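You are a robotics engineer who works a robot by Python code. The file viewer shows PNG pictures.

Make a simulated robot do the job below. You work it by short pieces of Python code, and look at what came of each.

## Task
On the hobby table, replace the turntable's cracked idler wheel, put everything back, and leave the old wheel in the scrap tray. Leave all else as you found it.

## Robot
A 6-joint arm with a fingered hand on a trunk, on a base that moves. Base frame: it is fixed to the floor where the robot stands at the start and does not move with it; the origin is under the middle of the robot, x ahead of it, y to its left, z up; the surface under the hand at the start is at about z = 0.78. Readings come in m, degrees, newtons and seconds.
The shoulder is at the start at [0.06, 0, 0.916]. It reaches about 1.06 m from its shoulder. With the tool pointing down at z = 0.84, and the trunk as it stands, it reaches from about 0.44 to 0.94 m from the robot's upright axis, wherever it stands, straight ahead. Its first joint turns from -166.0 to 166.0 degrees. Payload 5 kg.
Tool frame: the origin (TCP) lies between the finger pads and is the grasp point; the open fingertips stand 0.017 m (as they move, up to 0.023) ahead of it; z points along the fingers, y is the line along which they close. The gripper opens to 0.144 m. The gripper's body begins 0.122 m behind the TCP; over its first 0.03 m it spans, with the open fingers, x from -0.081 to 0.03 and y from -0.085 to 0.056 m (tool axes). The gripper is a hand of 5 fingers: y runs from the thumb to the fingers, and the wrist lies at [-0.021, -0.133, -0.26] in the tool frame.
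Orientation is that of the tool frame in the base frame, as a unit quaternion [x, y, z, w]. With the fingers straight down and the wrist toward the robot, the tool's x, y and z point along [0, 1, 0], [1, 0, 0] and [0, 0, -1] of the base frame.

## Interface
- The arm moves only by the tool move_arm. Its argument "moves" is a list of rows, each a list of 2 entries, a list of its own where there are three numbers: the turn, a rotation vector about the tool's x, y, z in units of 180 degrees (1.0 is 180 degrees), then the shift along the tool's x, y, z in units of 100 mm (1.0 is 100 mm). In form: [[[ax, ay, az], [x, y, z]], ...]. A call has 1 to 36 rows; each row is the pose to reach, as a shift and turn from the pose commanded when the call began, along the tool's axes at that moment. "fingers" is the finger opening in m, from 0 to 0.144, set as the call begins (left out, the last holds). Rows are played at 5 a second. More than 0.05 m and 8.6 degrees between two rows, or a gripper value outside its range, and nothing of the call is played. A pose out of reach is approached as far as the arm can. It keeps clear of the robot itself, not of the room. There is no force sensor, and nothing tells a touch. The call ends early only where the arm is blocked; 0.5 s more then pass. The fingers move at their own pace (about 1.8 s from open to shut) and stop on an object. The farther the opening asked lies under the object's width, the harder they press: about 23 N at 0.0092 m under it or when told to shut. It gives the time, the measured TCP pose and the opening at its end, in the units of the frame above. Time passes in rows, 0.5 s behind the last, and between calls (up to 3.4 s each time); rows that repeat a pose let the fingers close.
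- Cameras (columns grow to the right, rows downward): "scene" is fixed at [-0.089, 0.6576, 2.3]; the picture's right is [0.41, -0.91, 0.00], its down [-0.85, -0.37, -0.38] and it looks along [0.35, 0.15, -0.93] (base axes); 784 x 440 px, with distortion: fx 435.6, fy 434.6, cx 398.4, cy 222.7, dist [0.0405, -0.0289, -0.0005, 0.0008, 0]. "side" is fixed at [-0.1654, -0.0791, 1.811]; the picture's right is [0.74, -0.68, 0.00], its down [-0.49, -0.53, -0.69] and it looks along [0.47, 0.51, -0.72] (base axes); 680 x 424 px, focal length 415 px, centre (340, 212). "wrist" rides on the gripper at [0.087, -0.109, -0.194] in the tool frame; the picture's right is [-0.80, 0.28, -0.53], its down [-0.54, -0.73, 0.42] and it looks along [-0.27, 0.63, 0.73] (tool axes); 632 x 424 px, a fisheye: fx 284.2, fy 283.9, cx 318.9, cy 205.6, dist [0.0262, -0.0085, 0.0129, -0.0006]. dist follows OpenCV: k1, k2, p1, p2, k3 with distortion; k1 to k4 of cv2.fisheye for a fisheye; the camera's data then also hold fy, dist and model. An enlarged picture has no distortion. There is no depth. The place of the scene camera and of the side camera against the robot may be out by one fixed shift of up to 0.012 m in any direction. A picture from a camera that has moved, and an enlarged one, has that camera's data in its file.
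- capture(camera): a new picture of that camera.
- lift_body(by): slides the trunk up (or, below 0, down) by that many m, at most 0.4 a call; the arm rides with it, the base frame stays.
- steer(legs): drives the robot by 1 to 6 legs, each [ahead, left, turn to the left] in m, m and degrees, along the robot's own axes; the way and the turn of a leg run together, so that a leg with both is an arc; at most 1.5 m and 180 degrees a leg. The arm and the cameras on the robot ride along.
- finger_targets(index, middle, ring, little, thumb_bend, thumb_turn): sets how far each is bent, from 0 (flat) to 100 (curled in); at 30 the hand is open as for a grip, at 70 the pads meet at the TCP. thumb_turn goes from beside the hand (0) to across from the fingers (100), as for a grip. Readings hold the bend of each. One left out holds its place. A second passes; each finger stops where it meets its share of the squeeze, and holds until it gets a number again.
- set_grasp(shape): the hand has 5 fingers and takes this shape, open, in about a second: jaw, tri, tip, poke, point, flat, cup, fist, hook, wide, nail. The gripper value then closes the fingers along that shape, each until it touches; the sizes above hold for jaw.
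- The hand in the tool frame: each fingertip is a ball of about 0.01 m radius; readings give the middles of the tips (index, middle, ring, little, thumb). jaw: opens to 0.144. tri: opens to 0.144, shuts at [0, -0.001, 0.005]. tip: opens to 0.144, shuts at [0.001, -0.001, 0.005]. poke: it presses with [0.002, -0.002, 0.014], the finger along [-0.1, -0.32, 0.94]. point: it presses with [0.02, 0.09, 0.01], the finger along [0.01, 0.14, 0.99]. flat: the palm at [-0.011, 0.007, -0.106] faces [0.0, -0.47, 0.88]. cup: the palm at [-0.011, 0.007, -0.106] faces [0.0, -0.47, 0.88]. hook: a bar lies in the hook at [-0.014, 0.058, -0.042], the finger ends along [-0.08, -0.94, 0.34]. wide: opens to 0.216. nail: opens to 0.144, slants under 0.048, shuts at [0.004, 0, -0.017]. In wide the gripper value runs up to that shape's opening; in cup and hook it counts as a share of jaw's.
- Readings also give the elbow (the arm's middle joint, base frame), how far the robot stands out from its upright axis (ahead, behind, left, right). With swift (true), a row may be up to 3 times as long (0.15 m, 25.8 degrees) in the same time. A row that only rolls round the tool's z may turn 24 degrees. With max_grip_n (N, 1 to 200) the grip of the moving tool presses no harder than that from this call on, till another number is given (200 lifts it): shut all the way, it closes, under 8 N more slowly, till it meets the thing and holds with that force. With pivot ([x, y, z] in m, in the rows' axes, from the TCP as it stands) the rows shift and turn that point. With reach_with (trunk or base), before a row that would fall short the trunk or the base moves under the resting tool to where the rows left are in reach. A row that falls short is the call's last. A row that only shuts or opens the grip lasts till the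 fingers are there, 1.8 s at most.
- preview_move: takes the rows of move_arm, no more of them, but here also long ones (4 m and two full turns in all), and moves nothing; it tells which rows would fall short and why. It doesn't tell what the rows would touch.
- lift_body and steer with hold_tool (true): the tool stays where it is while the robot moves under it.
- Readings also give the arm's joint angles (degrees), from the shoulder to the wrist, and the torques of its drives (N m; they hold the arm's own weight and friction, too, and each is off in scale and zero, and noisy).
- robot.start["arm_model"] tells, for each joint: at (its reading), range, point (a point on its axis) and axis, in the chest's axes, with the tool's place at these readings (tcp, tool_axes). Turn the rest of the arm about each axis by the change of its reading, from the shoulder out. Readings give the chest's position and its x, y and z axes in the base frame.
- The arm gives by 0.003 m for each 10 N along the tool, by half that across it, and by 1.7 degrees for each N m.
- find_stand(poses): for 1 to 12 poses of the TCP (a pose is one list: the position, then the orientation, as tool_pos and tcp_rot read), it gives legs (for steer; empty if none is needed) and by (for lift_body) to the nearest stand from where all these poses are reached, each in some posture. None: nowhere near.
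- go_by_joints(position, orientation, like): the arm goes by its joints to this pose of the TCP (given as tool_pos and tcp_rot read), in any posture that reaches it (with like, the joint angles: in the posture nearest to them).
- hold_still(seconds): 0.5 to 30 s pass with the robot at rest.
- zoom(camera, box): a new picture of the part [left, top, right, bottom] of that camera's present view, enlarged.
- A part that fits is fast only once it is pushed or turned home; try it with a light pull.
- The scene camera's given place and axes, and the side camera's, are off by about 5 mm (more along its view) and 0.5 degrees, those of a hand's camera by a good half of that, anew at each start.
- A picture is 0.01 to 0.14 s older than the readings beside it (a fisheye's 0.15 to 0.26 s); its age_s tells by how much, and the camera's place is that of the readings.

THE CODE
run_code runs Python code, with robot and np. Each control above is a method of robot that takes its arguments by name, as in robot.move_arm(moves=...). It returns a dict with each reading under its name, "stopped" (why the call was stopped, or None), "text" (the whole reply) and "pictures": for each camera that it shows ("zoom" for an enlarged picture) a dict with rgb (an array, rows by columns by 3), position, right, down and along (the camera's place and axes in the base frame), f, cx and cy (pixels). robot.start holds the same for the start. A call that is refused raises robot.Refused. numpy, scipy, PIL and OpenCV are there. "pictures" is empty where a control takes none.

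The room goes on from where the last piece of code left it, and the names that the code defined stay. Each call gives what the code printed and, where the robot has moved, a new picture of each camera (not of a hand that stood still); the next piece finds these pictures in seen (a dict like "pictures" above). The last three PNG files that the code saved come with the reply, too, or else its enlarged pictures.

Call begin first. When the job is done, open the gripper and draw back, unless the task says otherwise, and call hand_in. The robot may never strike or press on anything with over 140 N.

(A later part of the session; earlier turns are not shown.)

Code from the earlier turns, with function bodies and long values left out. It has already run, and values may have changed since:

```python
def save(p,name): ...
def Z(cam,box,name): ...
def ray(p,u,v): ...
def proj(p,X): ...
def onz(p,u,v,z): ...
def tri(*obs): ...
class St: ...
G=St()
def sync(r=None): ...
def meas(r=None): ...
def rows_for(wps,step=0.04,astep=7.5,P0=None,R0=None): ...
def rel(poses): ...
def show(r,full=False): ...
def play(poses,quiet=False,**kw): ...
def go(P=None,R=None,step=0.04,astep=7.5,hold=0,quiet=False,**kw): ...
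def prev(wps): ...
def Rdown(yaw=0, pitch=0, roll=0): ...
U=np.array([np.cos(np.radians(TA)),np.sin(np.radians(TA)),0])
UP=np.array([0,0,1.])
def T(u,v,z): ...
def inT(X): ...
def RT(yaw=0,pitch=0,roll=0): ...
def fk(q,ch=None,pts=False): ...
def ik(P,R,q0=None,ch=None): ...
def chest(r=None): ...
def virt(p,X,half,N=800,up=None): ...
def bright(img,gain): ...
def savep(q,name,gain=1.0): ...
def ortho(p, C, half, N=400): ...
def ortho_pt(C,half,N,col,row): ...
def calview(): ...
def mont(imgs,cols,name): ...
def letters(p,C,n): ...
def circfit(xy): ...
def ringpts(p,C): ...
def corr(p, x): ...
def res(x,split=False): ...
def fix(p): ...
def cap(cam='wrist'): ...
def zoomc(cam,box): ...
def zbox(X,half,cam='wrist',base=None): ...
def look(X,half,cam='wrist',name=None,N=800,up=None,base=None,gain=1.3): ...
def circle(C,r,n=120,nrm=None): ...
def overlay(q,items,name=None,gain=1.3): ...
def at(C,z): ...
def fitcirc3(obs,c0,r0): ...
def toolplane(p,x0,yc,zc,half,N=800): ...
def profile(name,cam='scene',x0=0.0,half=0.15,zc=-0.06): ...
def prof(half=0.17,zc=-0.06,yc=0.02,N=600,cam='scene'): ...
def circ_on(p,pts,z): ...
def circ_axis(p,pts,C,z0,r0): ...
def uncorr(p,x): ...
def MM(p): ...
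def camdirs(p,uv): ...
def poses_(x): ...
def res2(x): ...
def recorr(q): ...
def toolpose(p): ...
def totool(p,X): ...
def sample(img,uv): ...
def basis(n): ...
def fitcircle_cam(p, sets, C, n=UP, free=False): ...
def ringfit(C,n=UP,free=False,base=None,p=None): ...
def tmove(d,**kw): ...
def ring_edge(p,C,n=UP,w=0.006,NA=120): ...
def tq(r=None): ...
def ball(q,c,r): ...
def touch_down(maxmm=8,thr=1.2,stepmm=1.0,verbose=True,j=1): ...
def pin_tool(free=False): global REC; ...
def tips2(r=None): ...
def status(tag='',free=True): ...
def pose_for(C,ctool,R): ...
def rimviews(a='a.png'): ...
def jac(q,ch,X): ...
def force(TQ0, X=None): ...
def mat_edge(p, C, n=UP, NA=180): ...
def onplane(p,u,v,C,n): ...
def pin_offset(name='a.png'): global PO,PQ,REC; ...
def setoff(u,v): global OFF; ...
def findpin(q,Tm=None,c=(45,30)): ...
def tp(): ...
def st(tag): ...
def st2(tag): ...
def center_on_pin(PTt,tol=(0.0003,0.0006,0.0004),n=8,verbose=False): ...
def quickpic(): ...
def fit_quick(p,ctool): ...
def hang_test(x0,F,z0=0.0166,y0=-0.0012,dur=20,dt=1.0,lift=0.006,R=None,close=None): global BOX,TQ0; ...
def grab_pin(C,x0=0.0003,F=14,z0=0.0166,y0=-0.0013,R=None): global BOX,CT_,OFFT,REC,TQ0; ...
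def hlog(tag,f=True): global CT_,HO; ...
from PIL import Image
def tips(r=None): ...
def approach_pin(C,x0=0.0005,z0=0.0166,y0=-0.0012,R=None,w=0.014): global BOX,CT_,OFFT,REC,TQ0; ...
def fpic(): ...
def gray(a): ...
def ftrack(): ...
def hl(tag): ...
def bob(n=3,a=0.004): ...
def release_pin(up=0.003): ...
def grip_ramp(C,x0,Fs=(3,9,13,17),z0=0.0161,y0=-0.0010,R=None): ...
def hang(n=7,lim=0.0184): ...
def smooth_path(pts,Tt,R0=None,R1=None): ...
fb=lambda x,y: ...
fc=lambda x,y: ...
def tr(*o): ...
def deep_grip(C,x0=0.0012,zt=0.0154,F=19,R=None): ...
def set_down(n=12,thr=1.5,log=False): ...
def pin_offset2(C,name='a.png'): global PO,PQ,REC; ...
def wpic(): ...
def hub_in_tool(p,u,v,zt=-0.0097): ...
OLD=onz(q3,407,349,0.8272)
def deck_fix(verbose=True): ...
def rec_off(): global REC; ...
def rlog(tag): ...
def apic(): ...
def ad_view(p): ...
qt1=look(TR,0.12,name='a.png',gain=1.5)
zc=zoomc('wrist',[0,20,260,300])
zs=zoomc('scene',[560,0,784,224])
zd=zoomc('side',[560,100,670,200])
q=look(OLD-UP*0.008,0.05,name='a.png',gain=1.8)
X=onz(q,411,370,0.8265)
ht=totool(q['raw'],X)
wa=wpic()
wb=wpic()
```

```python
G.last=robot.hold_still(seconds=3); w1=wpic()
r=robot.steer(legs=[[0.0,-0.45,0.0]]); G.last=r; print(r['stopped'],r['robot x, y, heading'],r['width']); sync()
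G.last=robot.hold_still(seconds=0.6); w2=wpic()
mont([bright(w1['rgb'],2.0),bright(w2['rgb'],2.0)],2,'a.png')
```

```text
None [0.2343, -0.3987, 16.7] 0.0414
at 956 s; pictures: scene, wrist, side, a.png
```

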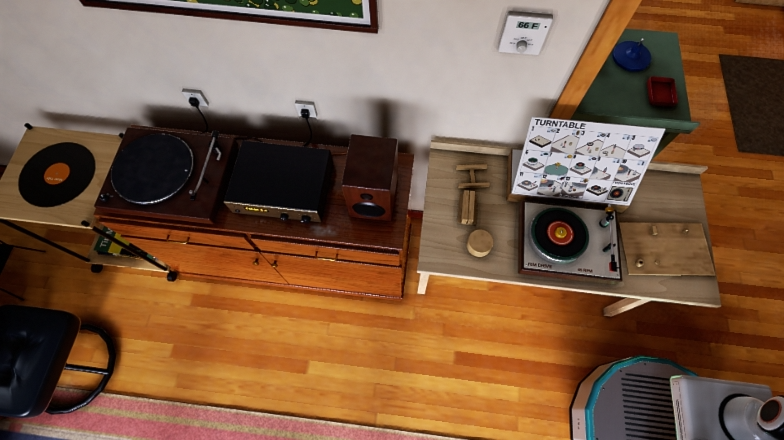

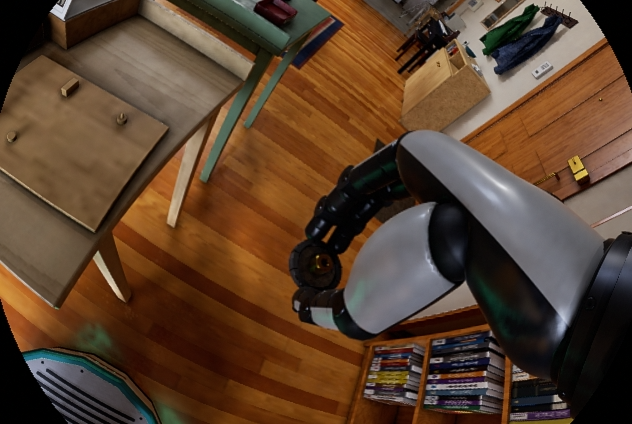

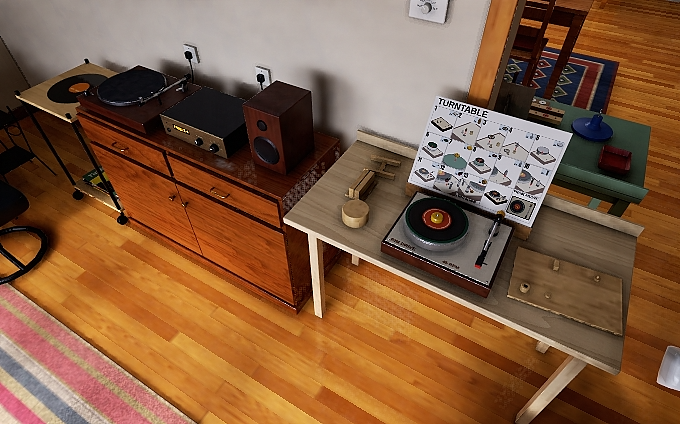

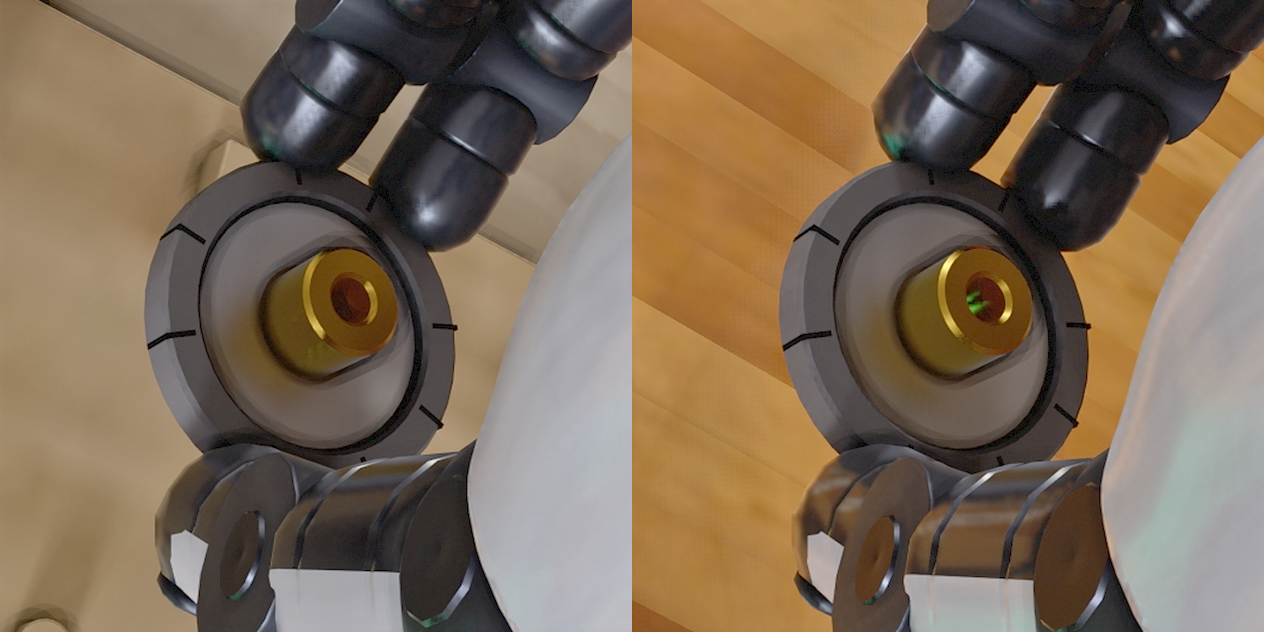

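```python
r=robot.steer(legs=[[0.08,-0.20,0.0],[0.20,-0.23,0.6]]); G.last=r; print(r['stopped'],r['robot x, y, heading'],inT(np.r_[r['robot x, y, heading'][:2],0]),r['width']); sync()
if r['stopped'] is None:
    r=robot.steer(legs=[[0.57,0.0,0.0]]); G.last=r; print(r['stopped'],r['robot x, y, heading'],inT(np.r_[r['robot x, y, heading'][:2],0]),r['width']); sync()
G.last=robot.hold_still(seconds=0.6); w2=wpic()
Image.fromarray(bright(w2['rgb'],2.0)).save('a.png')
Image.fromarray(bright(cap()['rgb'],1.3)).resize((1264,848),Image.BICUBIC).save('b.png')
```

```text
None [0.6306, -0.7253, 17.3] [ 0.3864 -0.88    0.    ] 0.0414
None [1.1698, -0.557, 16.9] [ 0.9512 -0.8797  0.    ] 0.0414
at 963 s; pictures: scene, wrist, side, a.png, b.png
```

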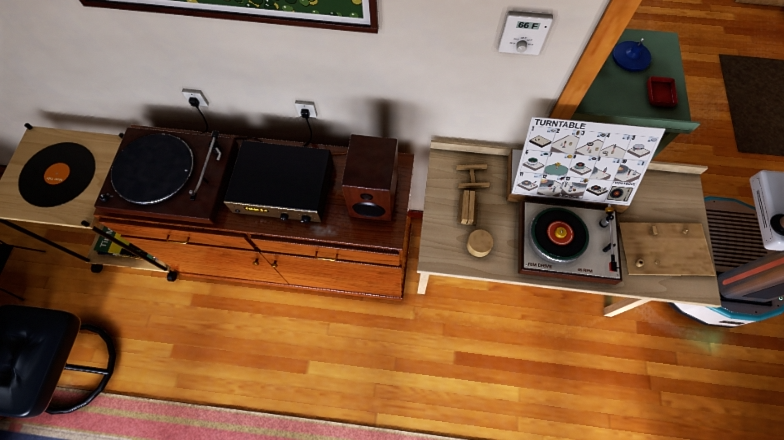

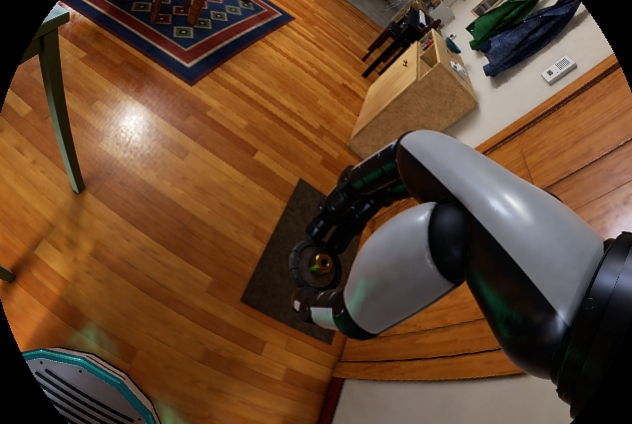

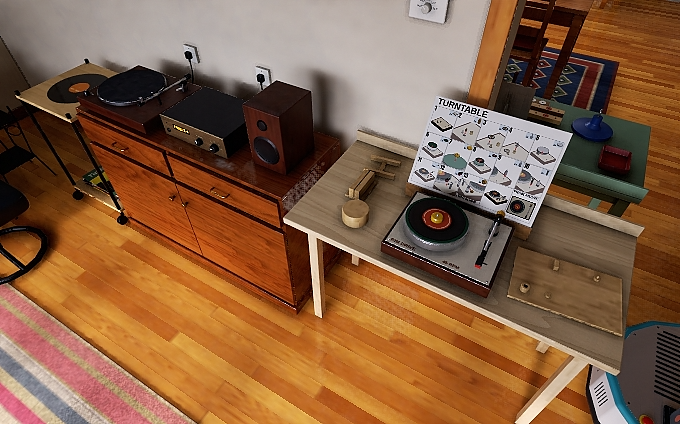

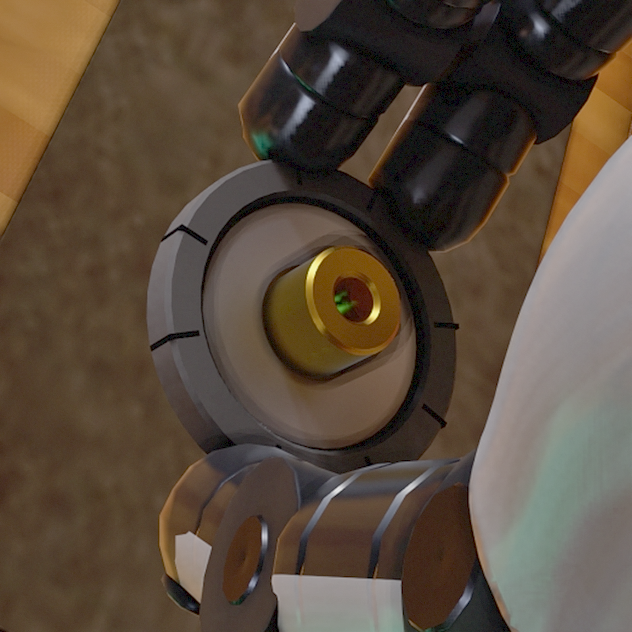

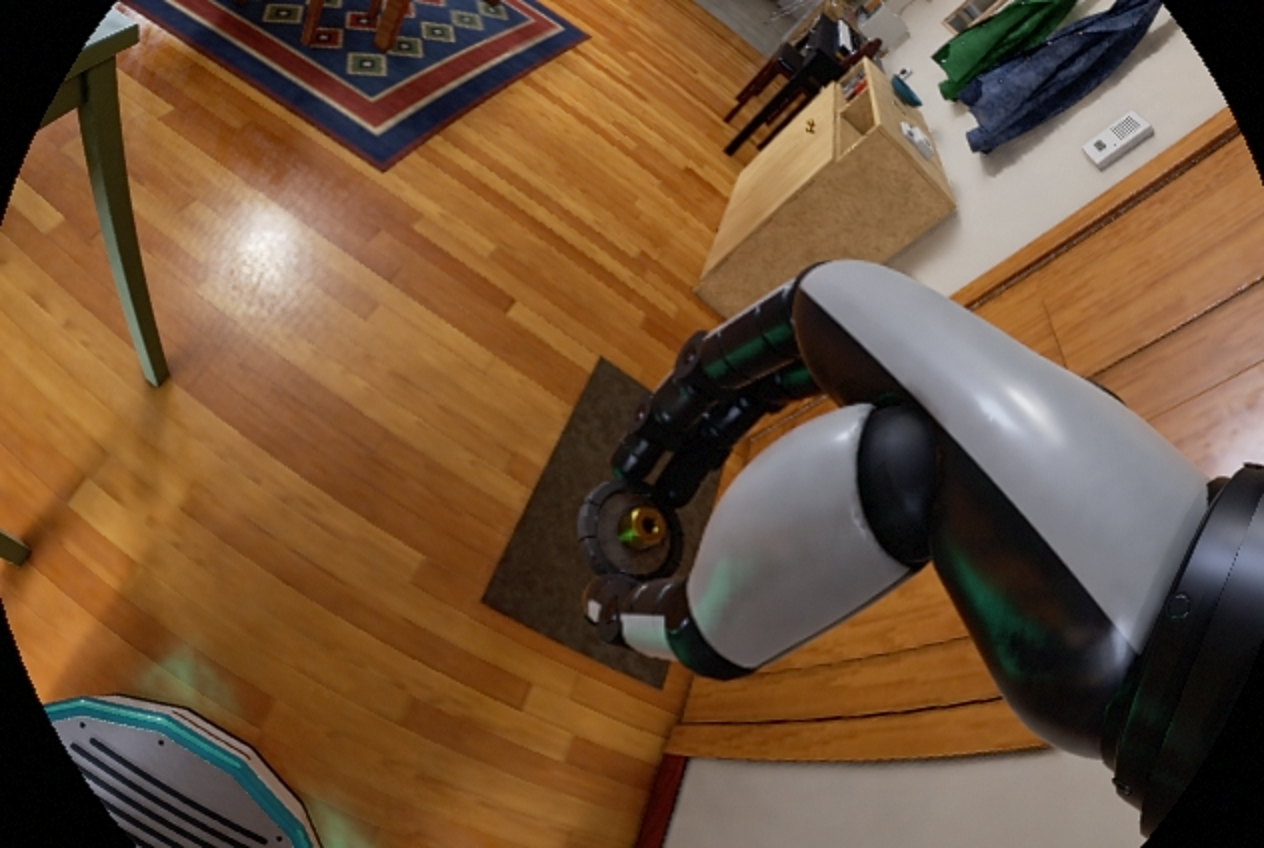

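```python
print(inT(G.P))
wps=[(T(1.56,-0.82,0.99),RT(15),0.025),(T(1.46,-0.56,1.0),RT(55),0.025)]
r=prev([(w[0],w[1]) for w in wps]); 
play(rows_for(wps,astep=5),quiet=True); go(hold=3); print(G.last['joint angles'],G.last['elbow'])
pg=cap(); Image.fromarray(bright(pg['rgb'],1.3)).resize((1264,848),Image.BICUBIC).save('a.png')
Image.fromarray(bright(wpic()['rgb'],2.0)).save('b.png')
```

```text
[ 1.5246 -1.0523  0.9607]
every row is in reach
fingertips at the last pose, as now bent (base frame): [[1.558, -0.067, 0.995], [1.581, -0.074, 0.995], [1.593, -0.116, 1.093], [1.608, -0.122, 1.1], [1.549, -0.131, 0.996]]
t 969.5 pos [ 1.5602 -0.0997  1.0008] err mm [-0.2807  0.7987  0.8   ] rot err [ 0.04  0.23 -0.25] w 0.0433 stopped None
[-27.1, -2.2, 0.0, 98.6, 4.8, 60.7, -52.5] [1.2444, -0.523, 1.2665]
at 970 s; pictures: scene, wrist, side, a.png, b.png
```

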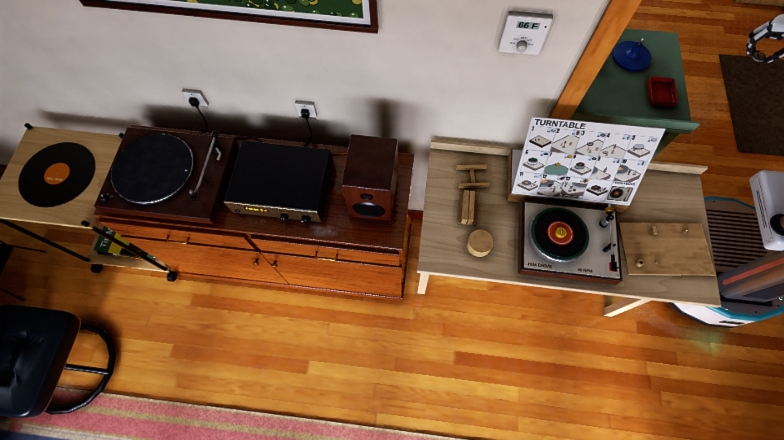

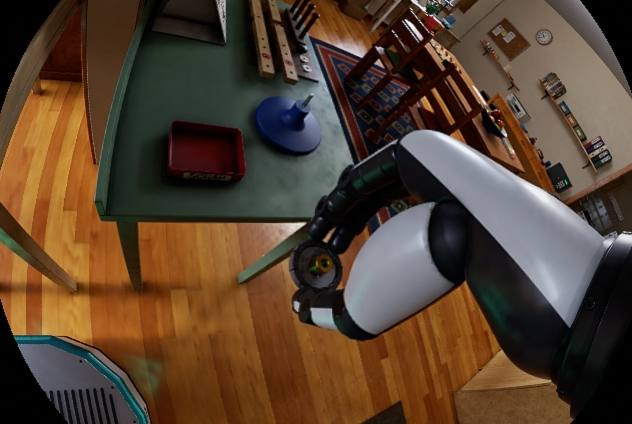

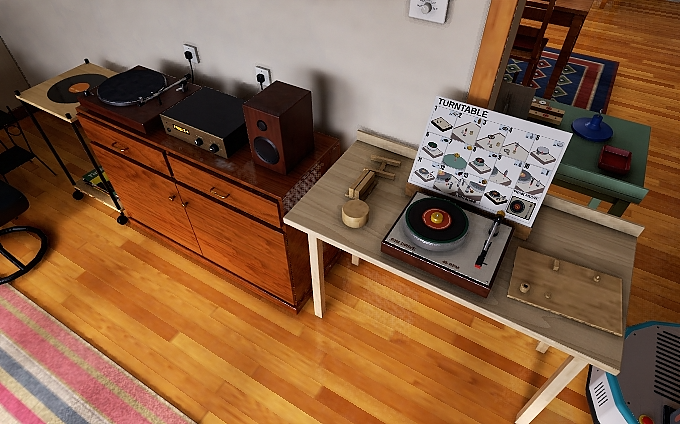

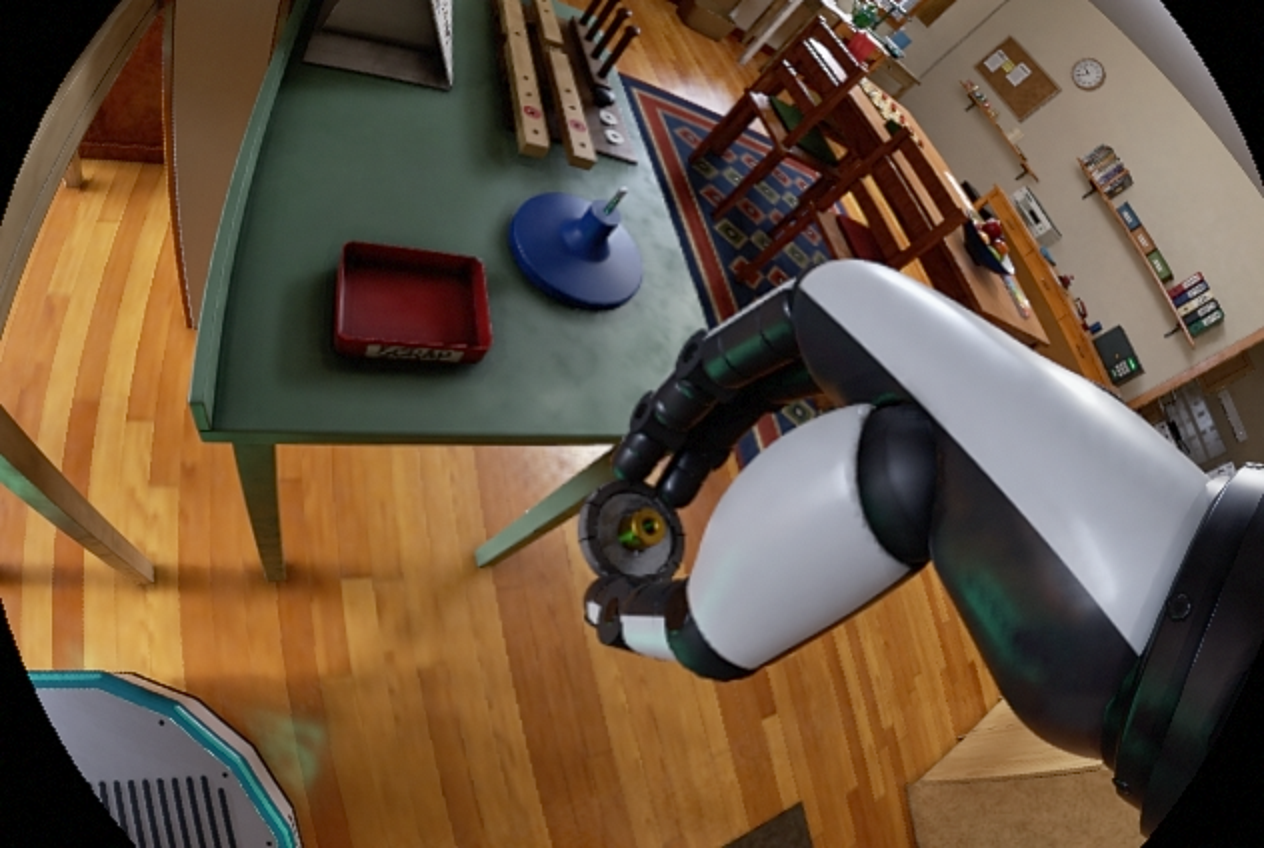

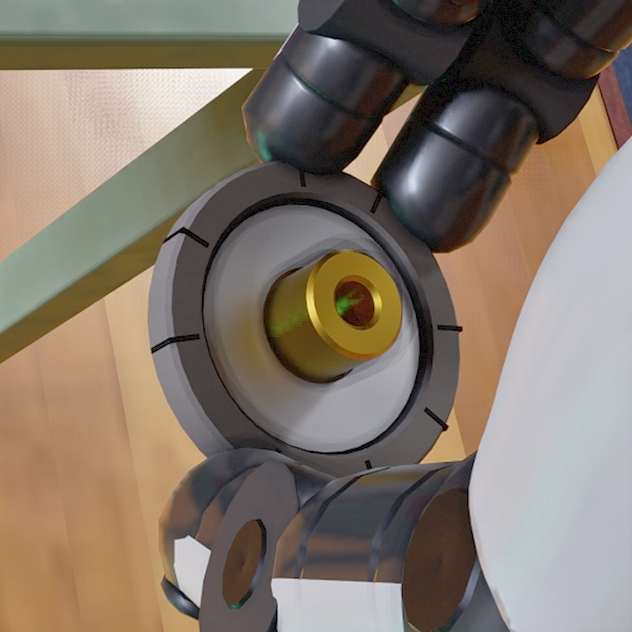

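```python
TRC=T(1.452,-0.313,0.79)
qt2=look(TRC,0.11,name='a.png',gain=1.6)
go(T(1.455,-0.40,0.93),RT(15),step=0.02,astep=5,hold=3); print(G.last['joint angles'])
qt3=look(TRC,0.11,name='b.png',gain=1.6)
```

```text
t 972.0 pos [1.51   0.0508 0.929 ] err mm [ 1.8731  0.0239 -1.    ] rot err [-0.16 -0.05  0.06] w 0.0434 stopped None
[-53.0, 14.0, 0.0, 89.1, -44.5, 58.3, 35.7]
at 972 s; pictures: scene, wrist, side, a.png, b.png
```

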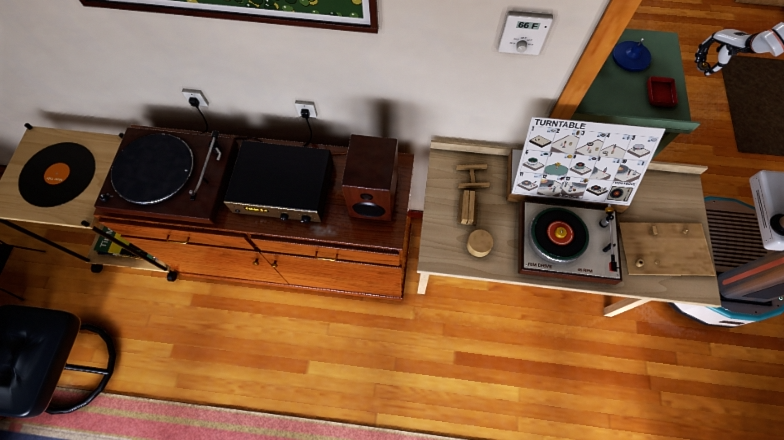

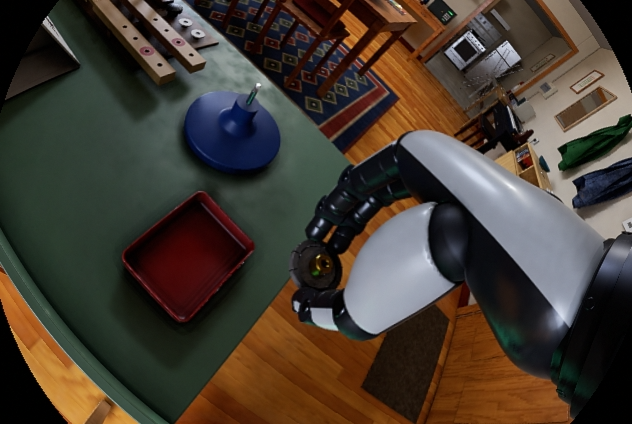

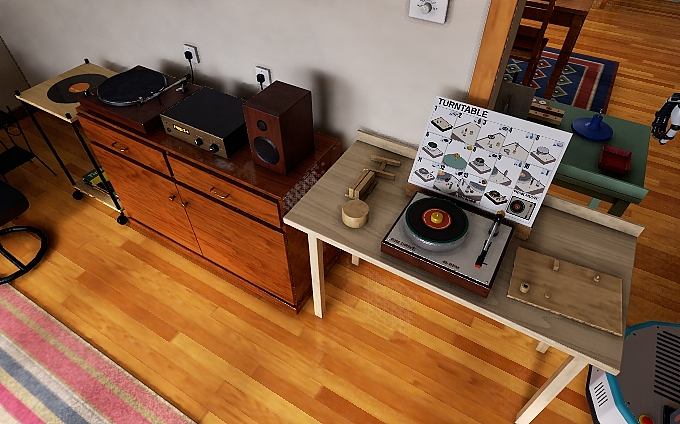

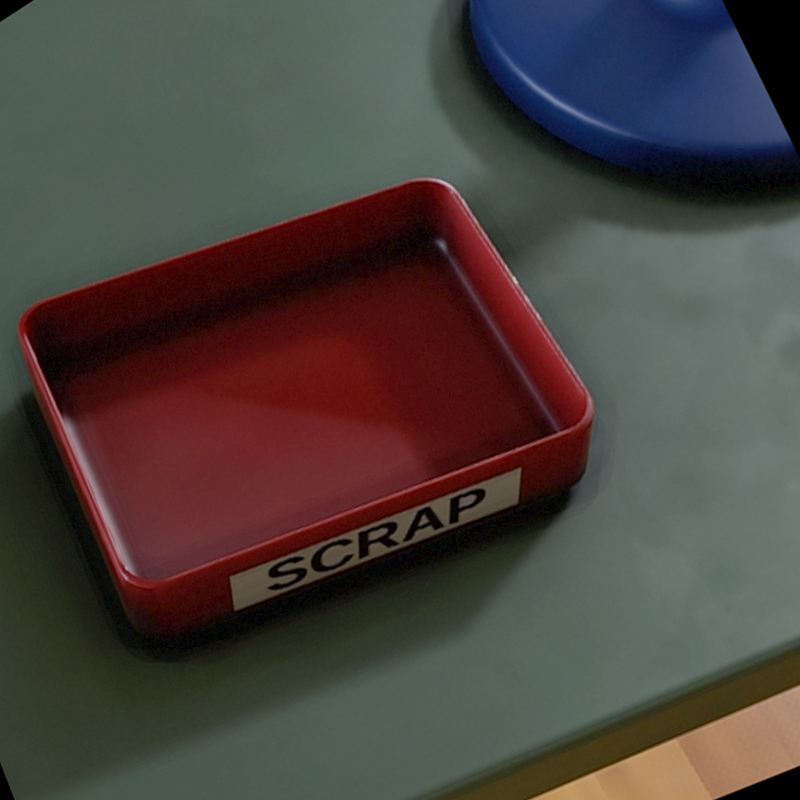

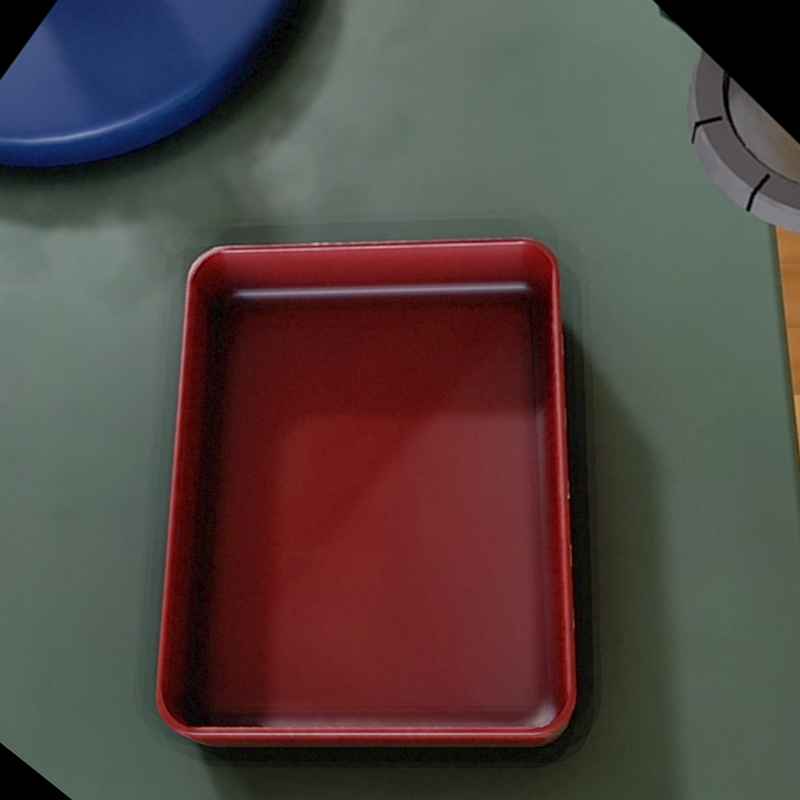

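```python
Cs=[]
for nm,a,b in [('NL',(24,315),(166,720)),('FL',(440,182),(198,255)),('FR',(590,418),(549,247)),('NR',(135,582),(567,722))]:
    X,e=tri((qt2,*a),(qt3,*b)); Cs.append(X); print(nm,inT(X),e)
Cs=np.array(Cs); TRC=Cs.mean(0); ax_=inT(Cs[1]+Cs[2]-Cs[0]-Cs[3])/2; yawT=np.degrees(np.arctan2(ax_[1],ax_[0])); print(inT(TRC),yawT,np.linalg.norm(ax_),np.linalg.norm(Cs[0]-Cs[3]))
# bottom of the labelled wall, straight below its rim
for z in (0.76,0.765,0.77,0.775,0.78): print(z,inT(onz(qt2,583,482,z)))
Rt=RT(yawT+8)
Pt=pose_for(TRC,[0.0,-0.004,0],Rt)
go(at(Pt,0.90),Rt,step=0.015,astep=4,hold=2); print(G.last['joint angles'])
go(at(Pt,TRC[2]+0.03),step=0.012,hold=3)
qt4=look(TRC,0.10,name='a.png',gain=1.8)
```

```text
NL [ 1.3645 -0.2586  0.8105] [0.0008 0.0008]
FL [ 1.4898 -0.2587  0.8081] [0.0003 0.0003]
FR [ 1.4865 -0.3546  0.8117] [0.0005 0.0005]
NR [ 1.3625 -0.3536  0.814 ] [0.0007 0.0007]
[ 1.4258 -0.3064  0.8111] -0.2462102139941574 0.12466218018432398 0.09513480403408399
0.76 [ 1.4968 -0.341   0.76  ]
0.765 [ 1.4948 -0.3439  0.765 ]
0.77 [ 1.4927 -0.3469  0.77  ]
0.775 [ 1.4907 -0.3498  0.775 ]
0.78 [ 1.4887 -0.3528  0.78  ]
t 974.0 pos [1.4551 0.1336 0.9008] err mm [-0.9313  0.4346  0.8   ] rot err [0.   0.   0.27] w 0.0434 stopped None
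[-61.6, 27.4, 0.0, 74.5, -53.4, 69.1, 47.7]
t 975.9 pos [1.4564 0.1328 0.8415] err mm [ 0.3687 -0.3654  0.414 ] rot err [0.   0.   0.27] w 0.043 stopped None
at 976 s; pictures: scene, wrist, side, a.png
```

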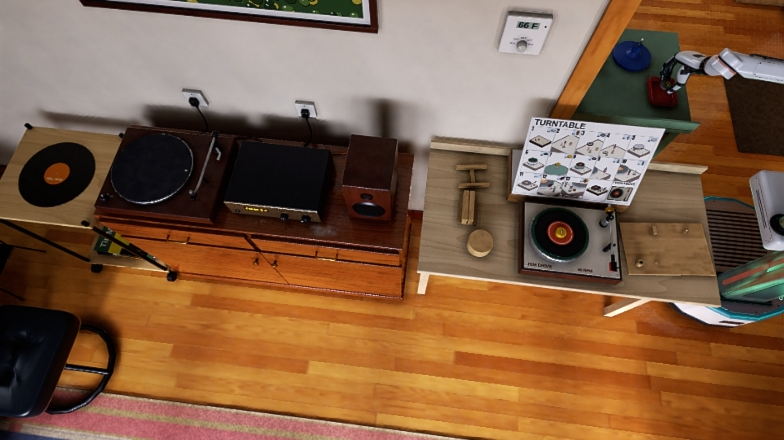

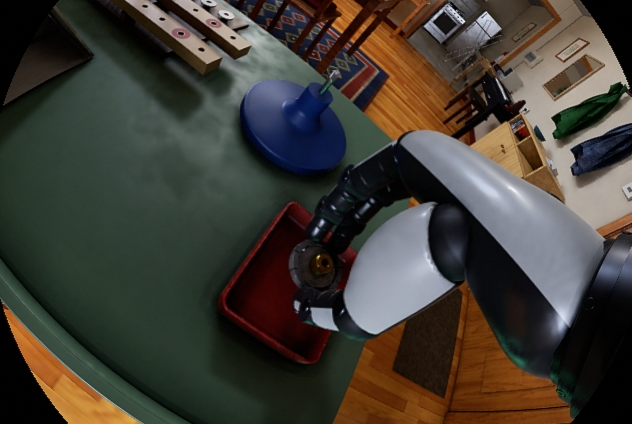

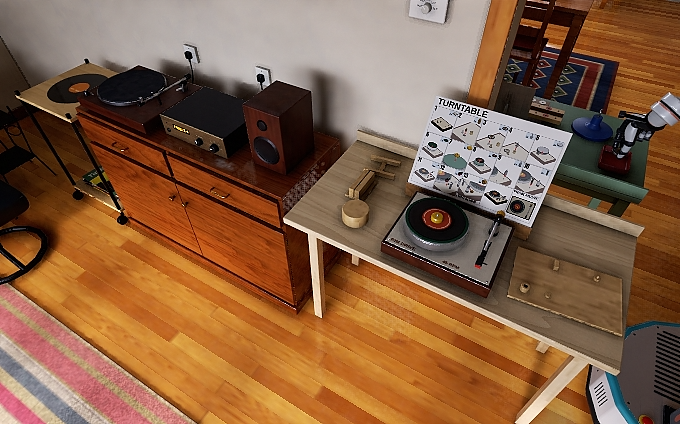

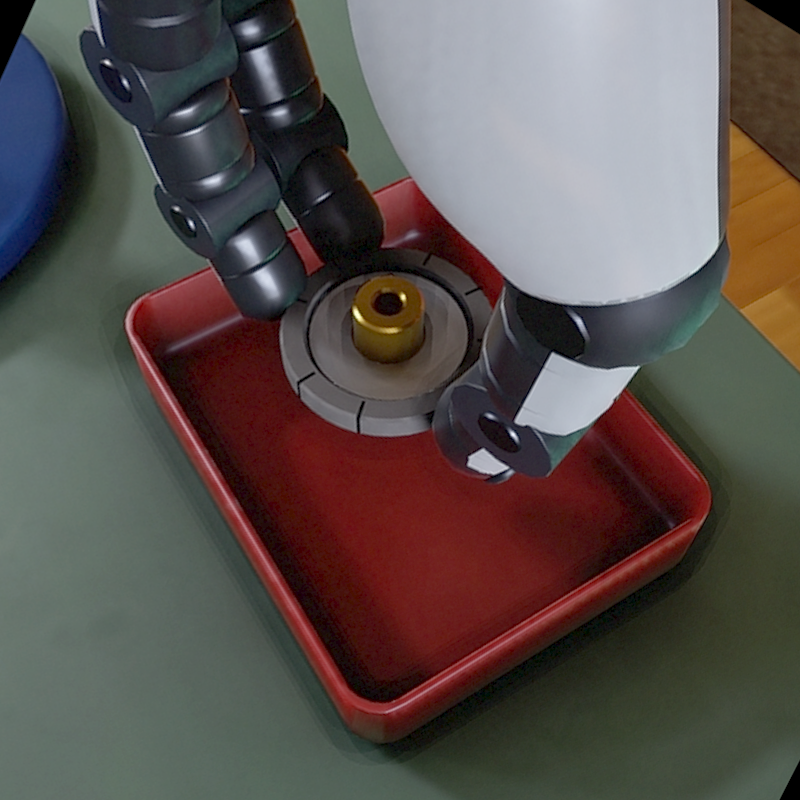

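```python
go(at(G.P,0.815),step=0.006,hold=2,quiet=True); TQ0=np.array(G.last['joint torques'])
qt5=look(TRC,0.10,name='b.png',gain=1.8)
for i in range(20):
    go(G.P-UP*0.0015,hold=1,quiet=True); f=force(TQ0); print(round(G.P[2],4),meas()[0][2],f)
    if f[2]<-3.2 or np.linalg.norm(f[:2])>4: break
qt4=look(TRC,0.10,name='a.png',gain=1.8)
```

```text
0.8135 0.8134 [-0.2 -0.   0.7]
0.812 0.8112 [-0.2  0.2  0.9]
0.8105 0.8107 [ 0.5  0.4 -0.2]
0.809 0.8094 [ 1.9  0.5 -3. ]
0.8075 0.809 [ 1.9  0.6 -5.1]
at 980 s; pictures: scene, wrist, side, b.png, a.png
```

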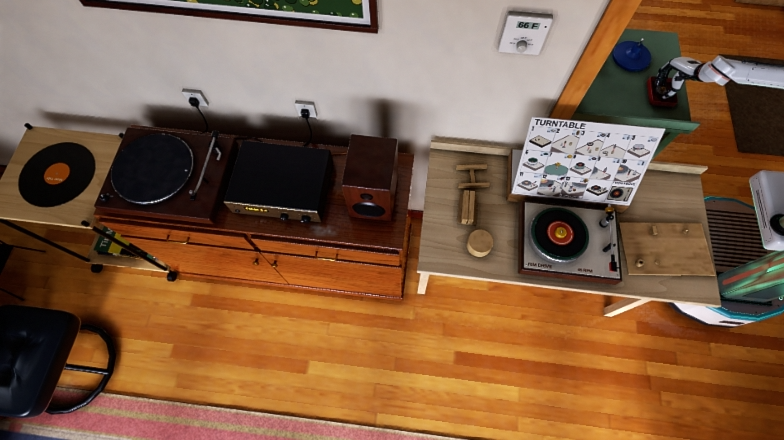

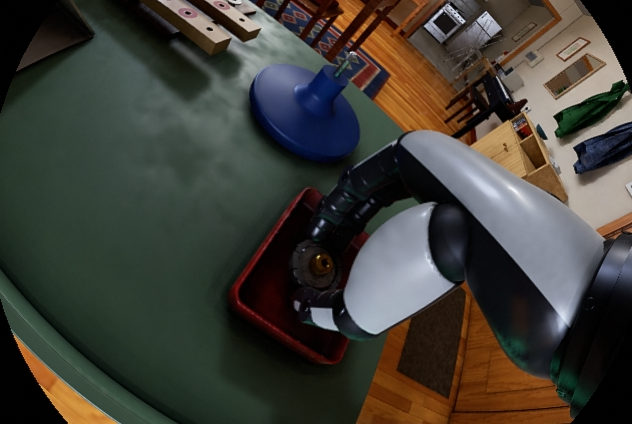

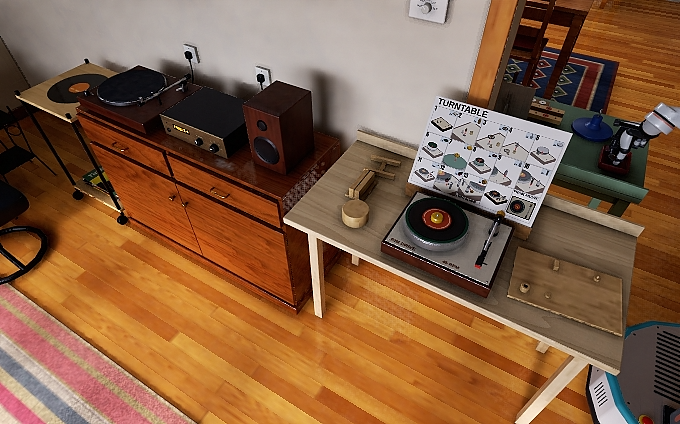

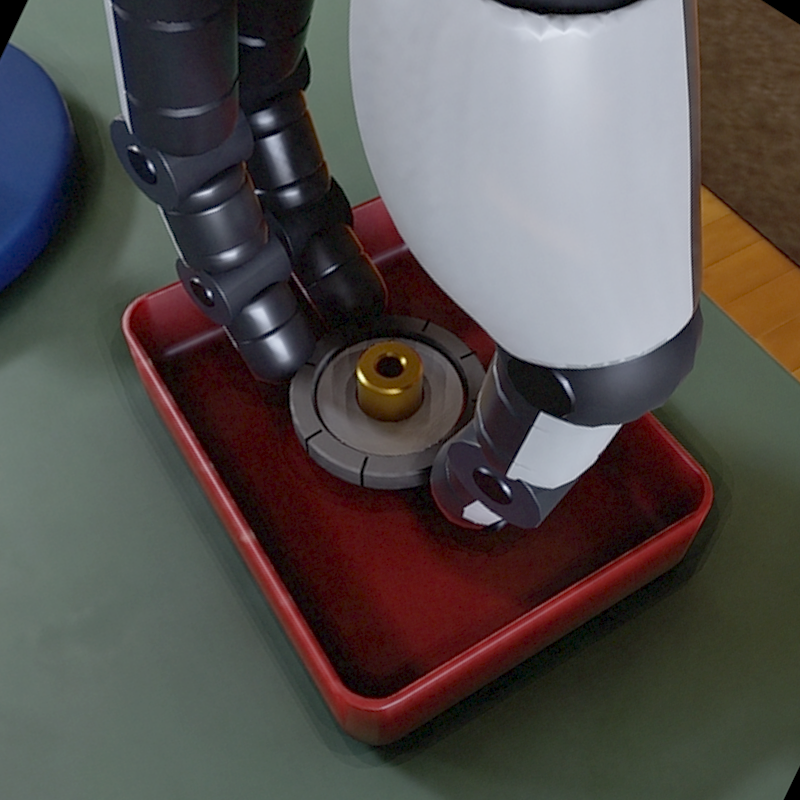

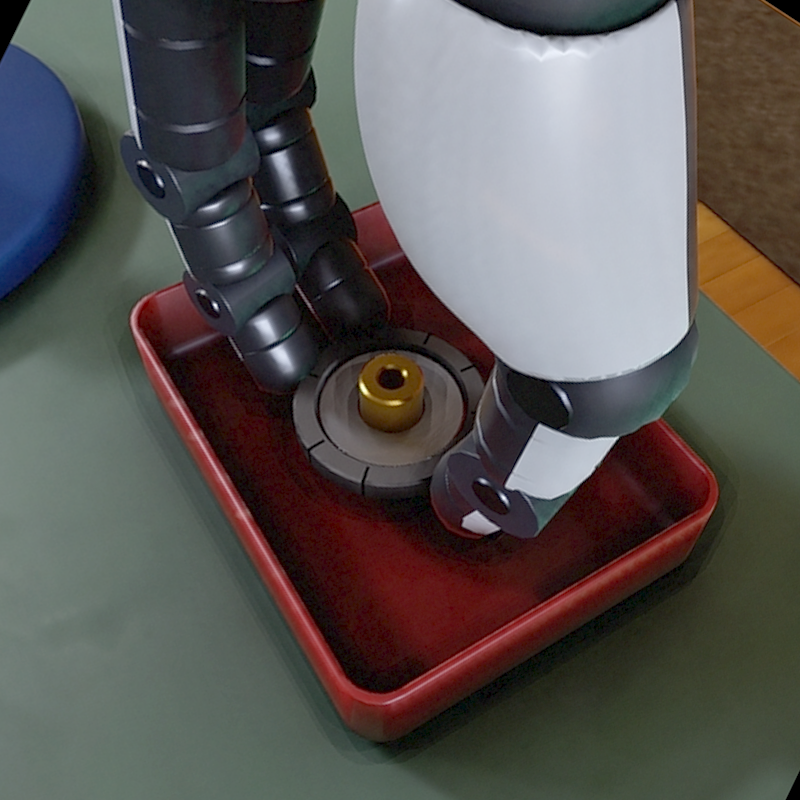

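```python
for nm,a,b,c in [('FL',(440,182),(198,255),(140,310)),('NL',(24,315),(166,720),(375,699)),('NR',(135,582),(567,722),(712,492))]:
    X,e=tri((qt2,*a),(qt3,*b),(qt4,*c)); print(nm,inT(X),e,totool(qt4['raw'],X)*1000)
go(at(G.P,0.8125),hold=0,quiet=True); go(G.P-U*0.006,step=0.003,hold=2,quiet=True); TQ0=np.array(G.last['joint torques'])
for i in range(14):
    go(G.P-UP*0.0015,hold=1,quiet=True); f=force(TQ0); print(round(G.P[2],4),meas()[0][2],f)
    if f[2]<-3.2 or np.linalg.norm(f[:2])>4: break
qt4=look(TRC,0.10,name='a.png',gain=2.2)
z=zbox(TRC+UP*0.02,0.09,cam='side'); Image.fromarray(bright(z['rgb'],1.8)).save('b.png')
```

```text
FL [ 1.4875 -0.2616  0.8122] [0.0009 0.0018 0.0013] [35.4498 63.5312 -1.2238]
NL [ 1.3638 -0.2609  0.814 ] [0.0012 0.0015 0.001 ] [ 53.3998 -58.8738  -3.7119]
NR [ 1.363  -0.3532  0.8131] [0.0003 0.0012 0.0009] [-37.8593 -72.5366  -3.1545]
0.811 0.8108 [0.4 0.3 0.4]
0.8095 0.8099 [-0.   0.2  0.5]
0.808 0.8068 [-0.6 -0.2  1.4]
0.8065 0.8065 [ 0.4  0.7 -0.4]
0.805 0.8031 [-0.4 -0.3  1.2]
0.8035 0.8031 [-0.4 -0.3  0.6]
0.802 0.801 [-0.4  0.3  0.7]
0.8005 0.8021 [-0.1 -0.3 -0.8]
0.799 0.8019 [ 0.8  0.  -5.4]
at 987 s; pictures: scene, wrist, side, a.png, b.png
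```

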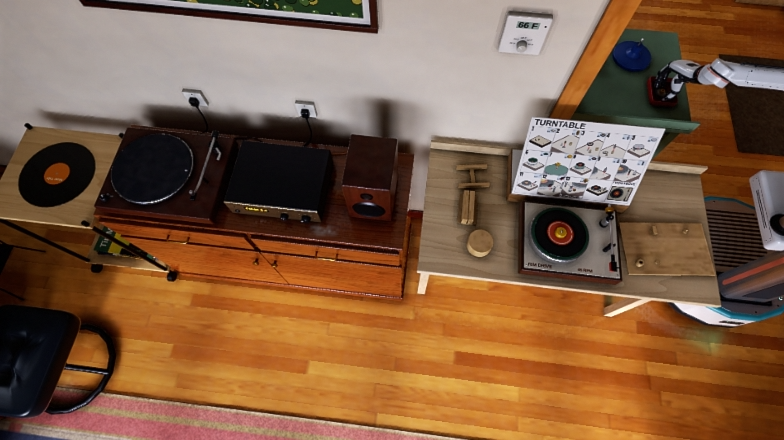

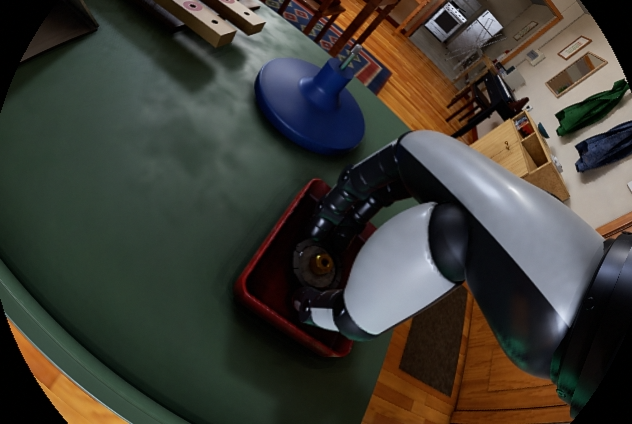

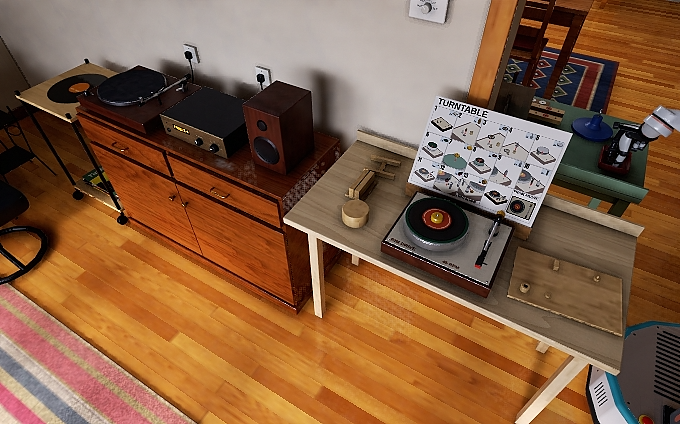

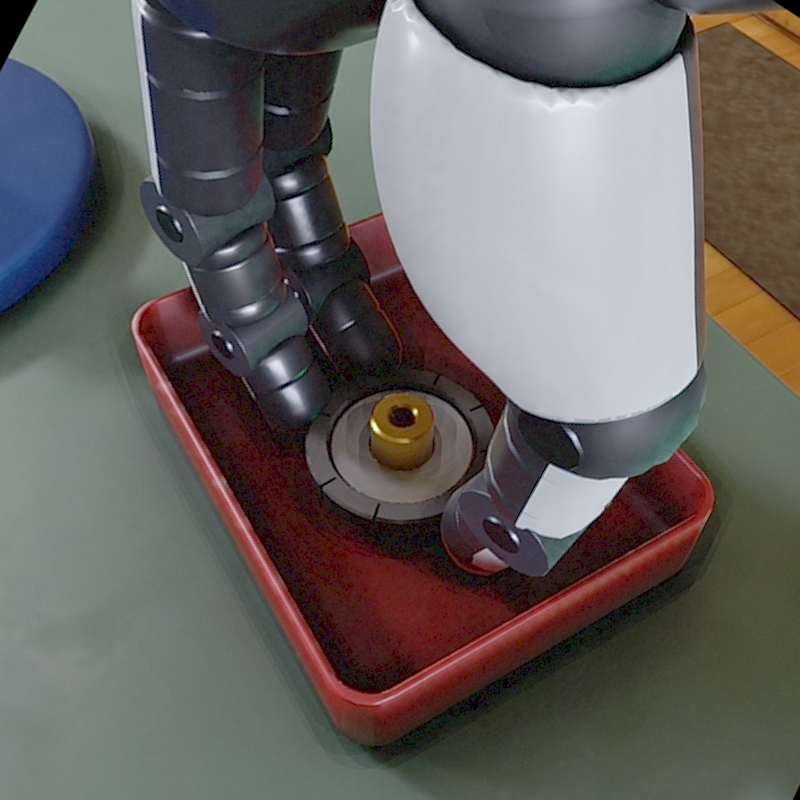

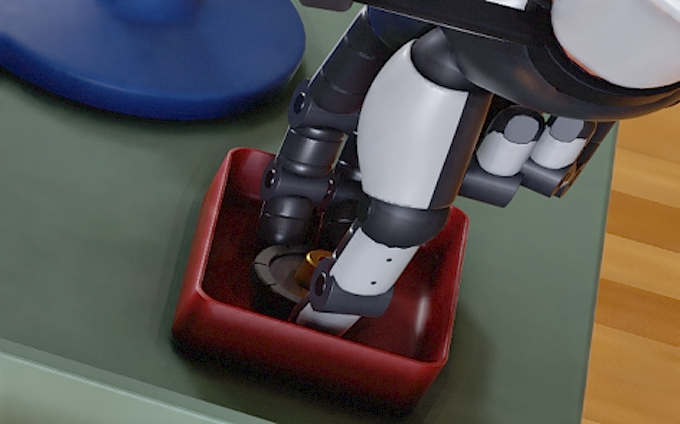

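```python
go(at(G.P,0.8015)-U*0.0015,hold=1,quiet=True)
go(hold=6,fingers=0.052,quiet=True); print(tips(),G.last['width'],force(TQ0))
q=look(TRC,0.08,name='b.png',gain=2.2)
go(G.P+UP*0.05,step=0.005,hold=0,quiet=True)
go(T(1.455,-0.40,0.93),RT(15),step=0.02,astep=5,hold=3)
qt6=look(TRC,0.11,name='a.png',gain=1.8)
```

```text
I(13.1,36.6,6.8) M(-11.6,34.9,5.1) R(-35.3,-5.6,-93.2) L(-51.5,-7.3,-99.7) T(1.5,-38.0,4.0) 0.0515 [ 0.8  0.1 -0.7]
t 994.6 pos [1.5082 0.0509 0.9295] err mm [ 0.0731  0.1239 -0.5   ] rot err [-0.06 -0.1  -0.2 ] w 0.0504 stopped None
at 995 s; pictures: scene, wrist, side, b.png, a.png
```

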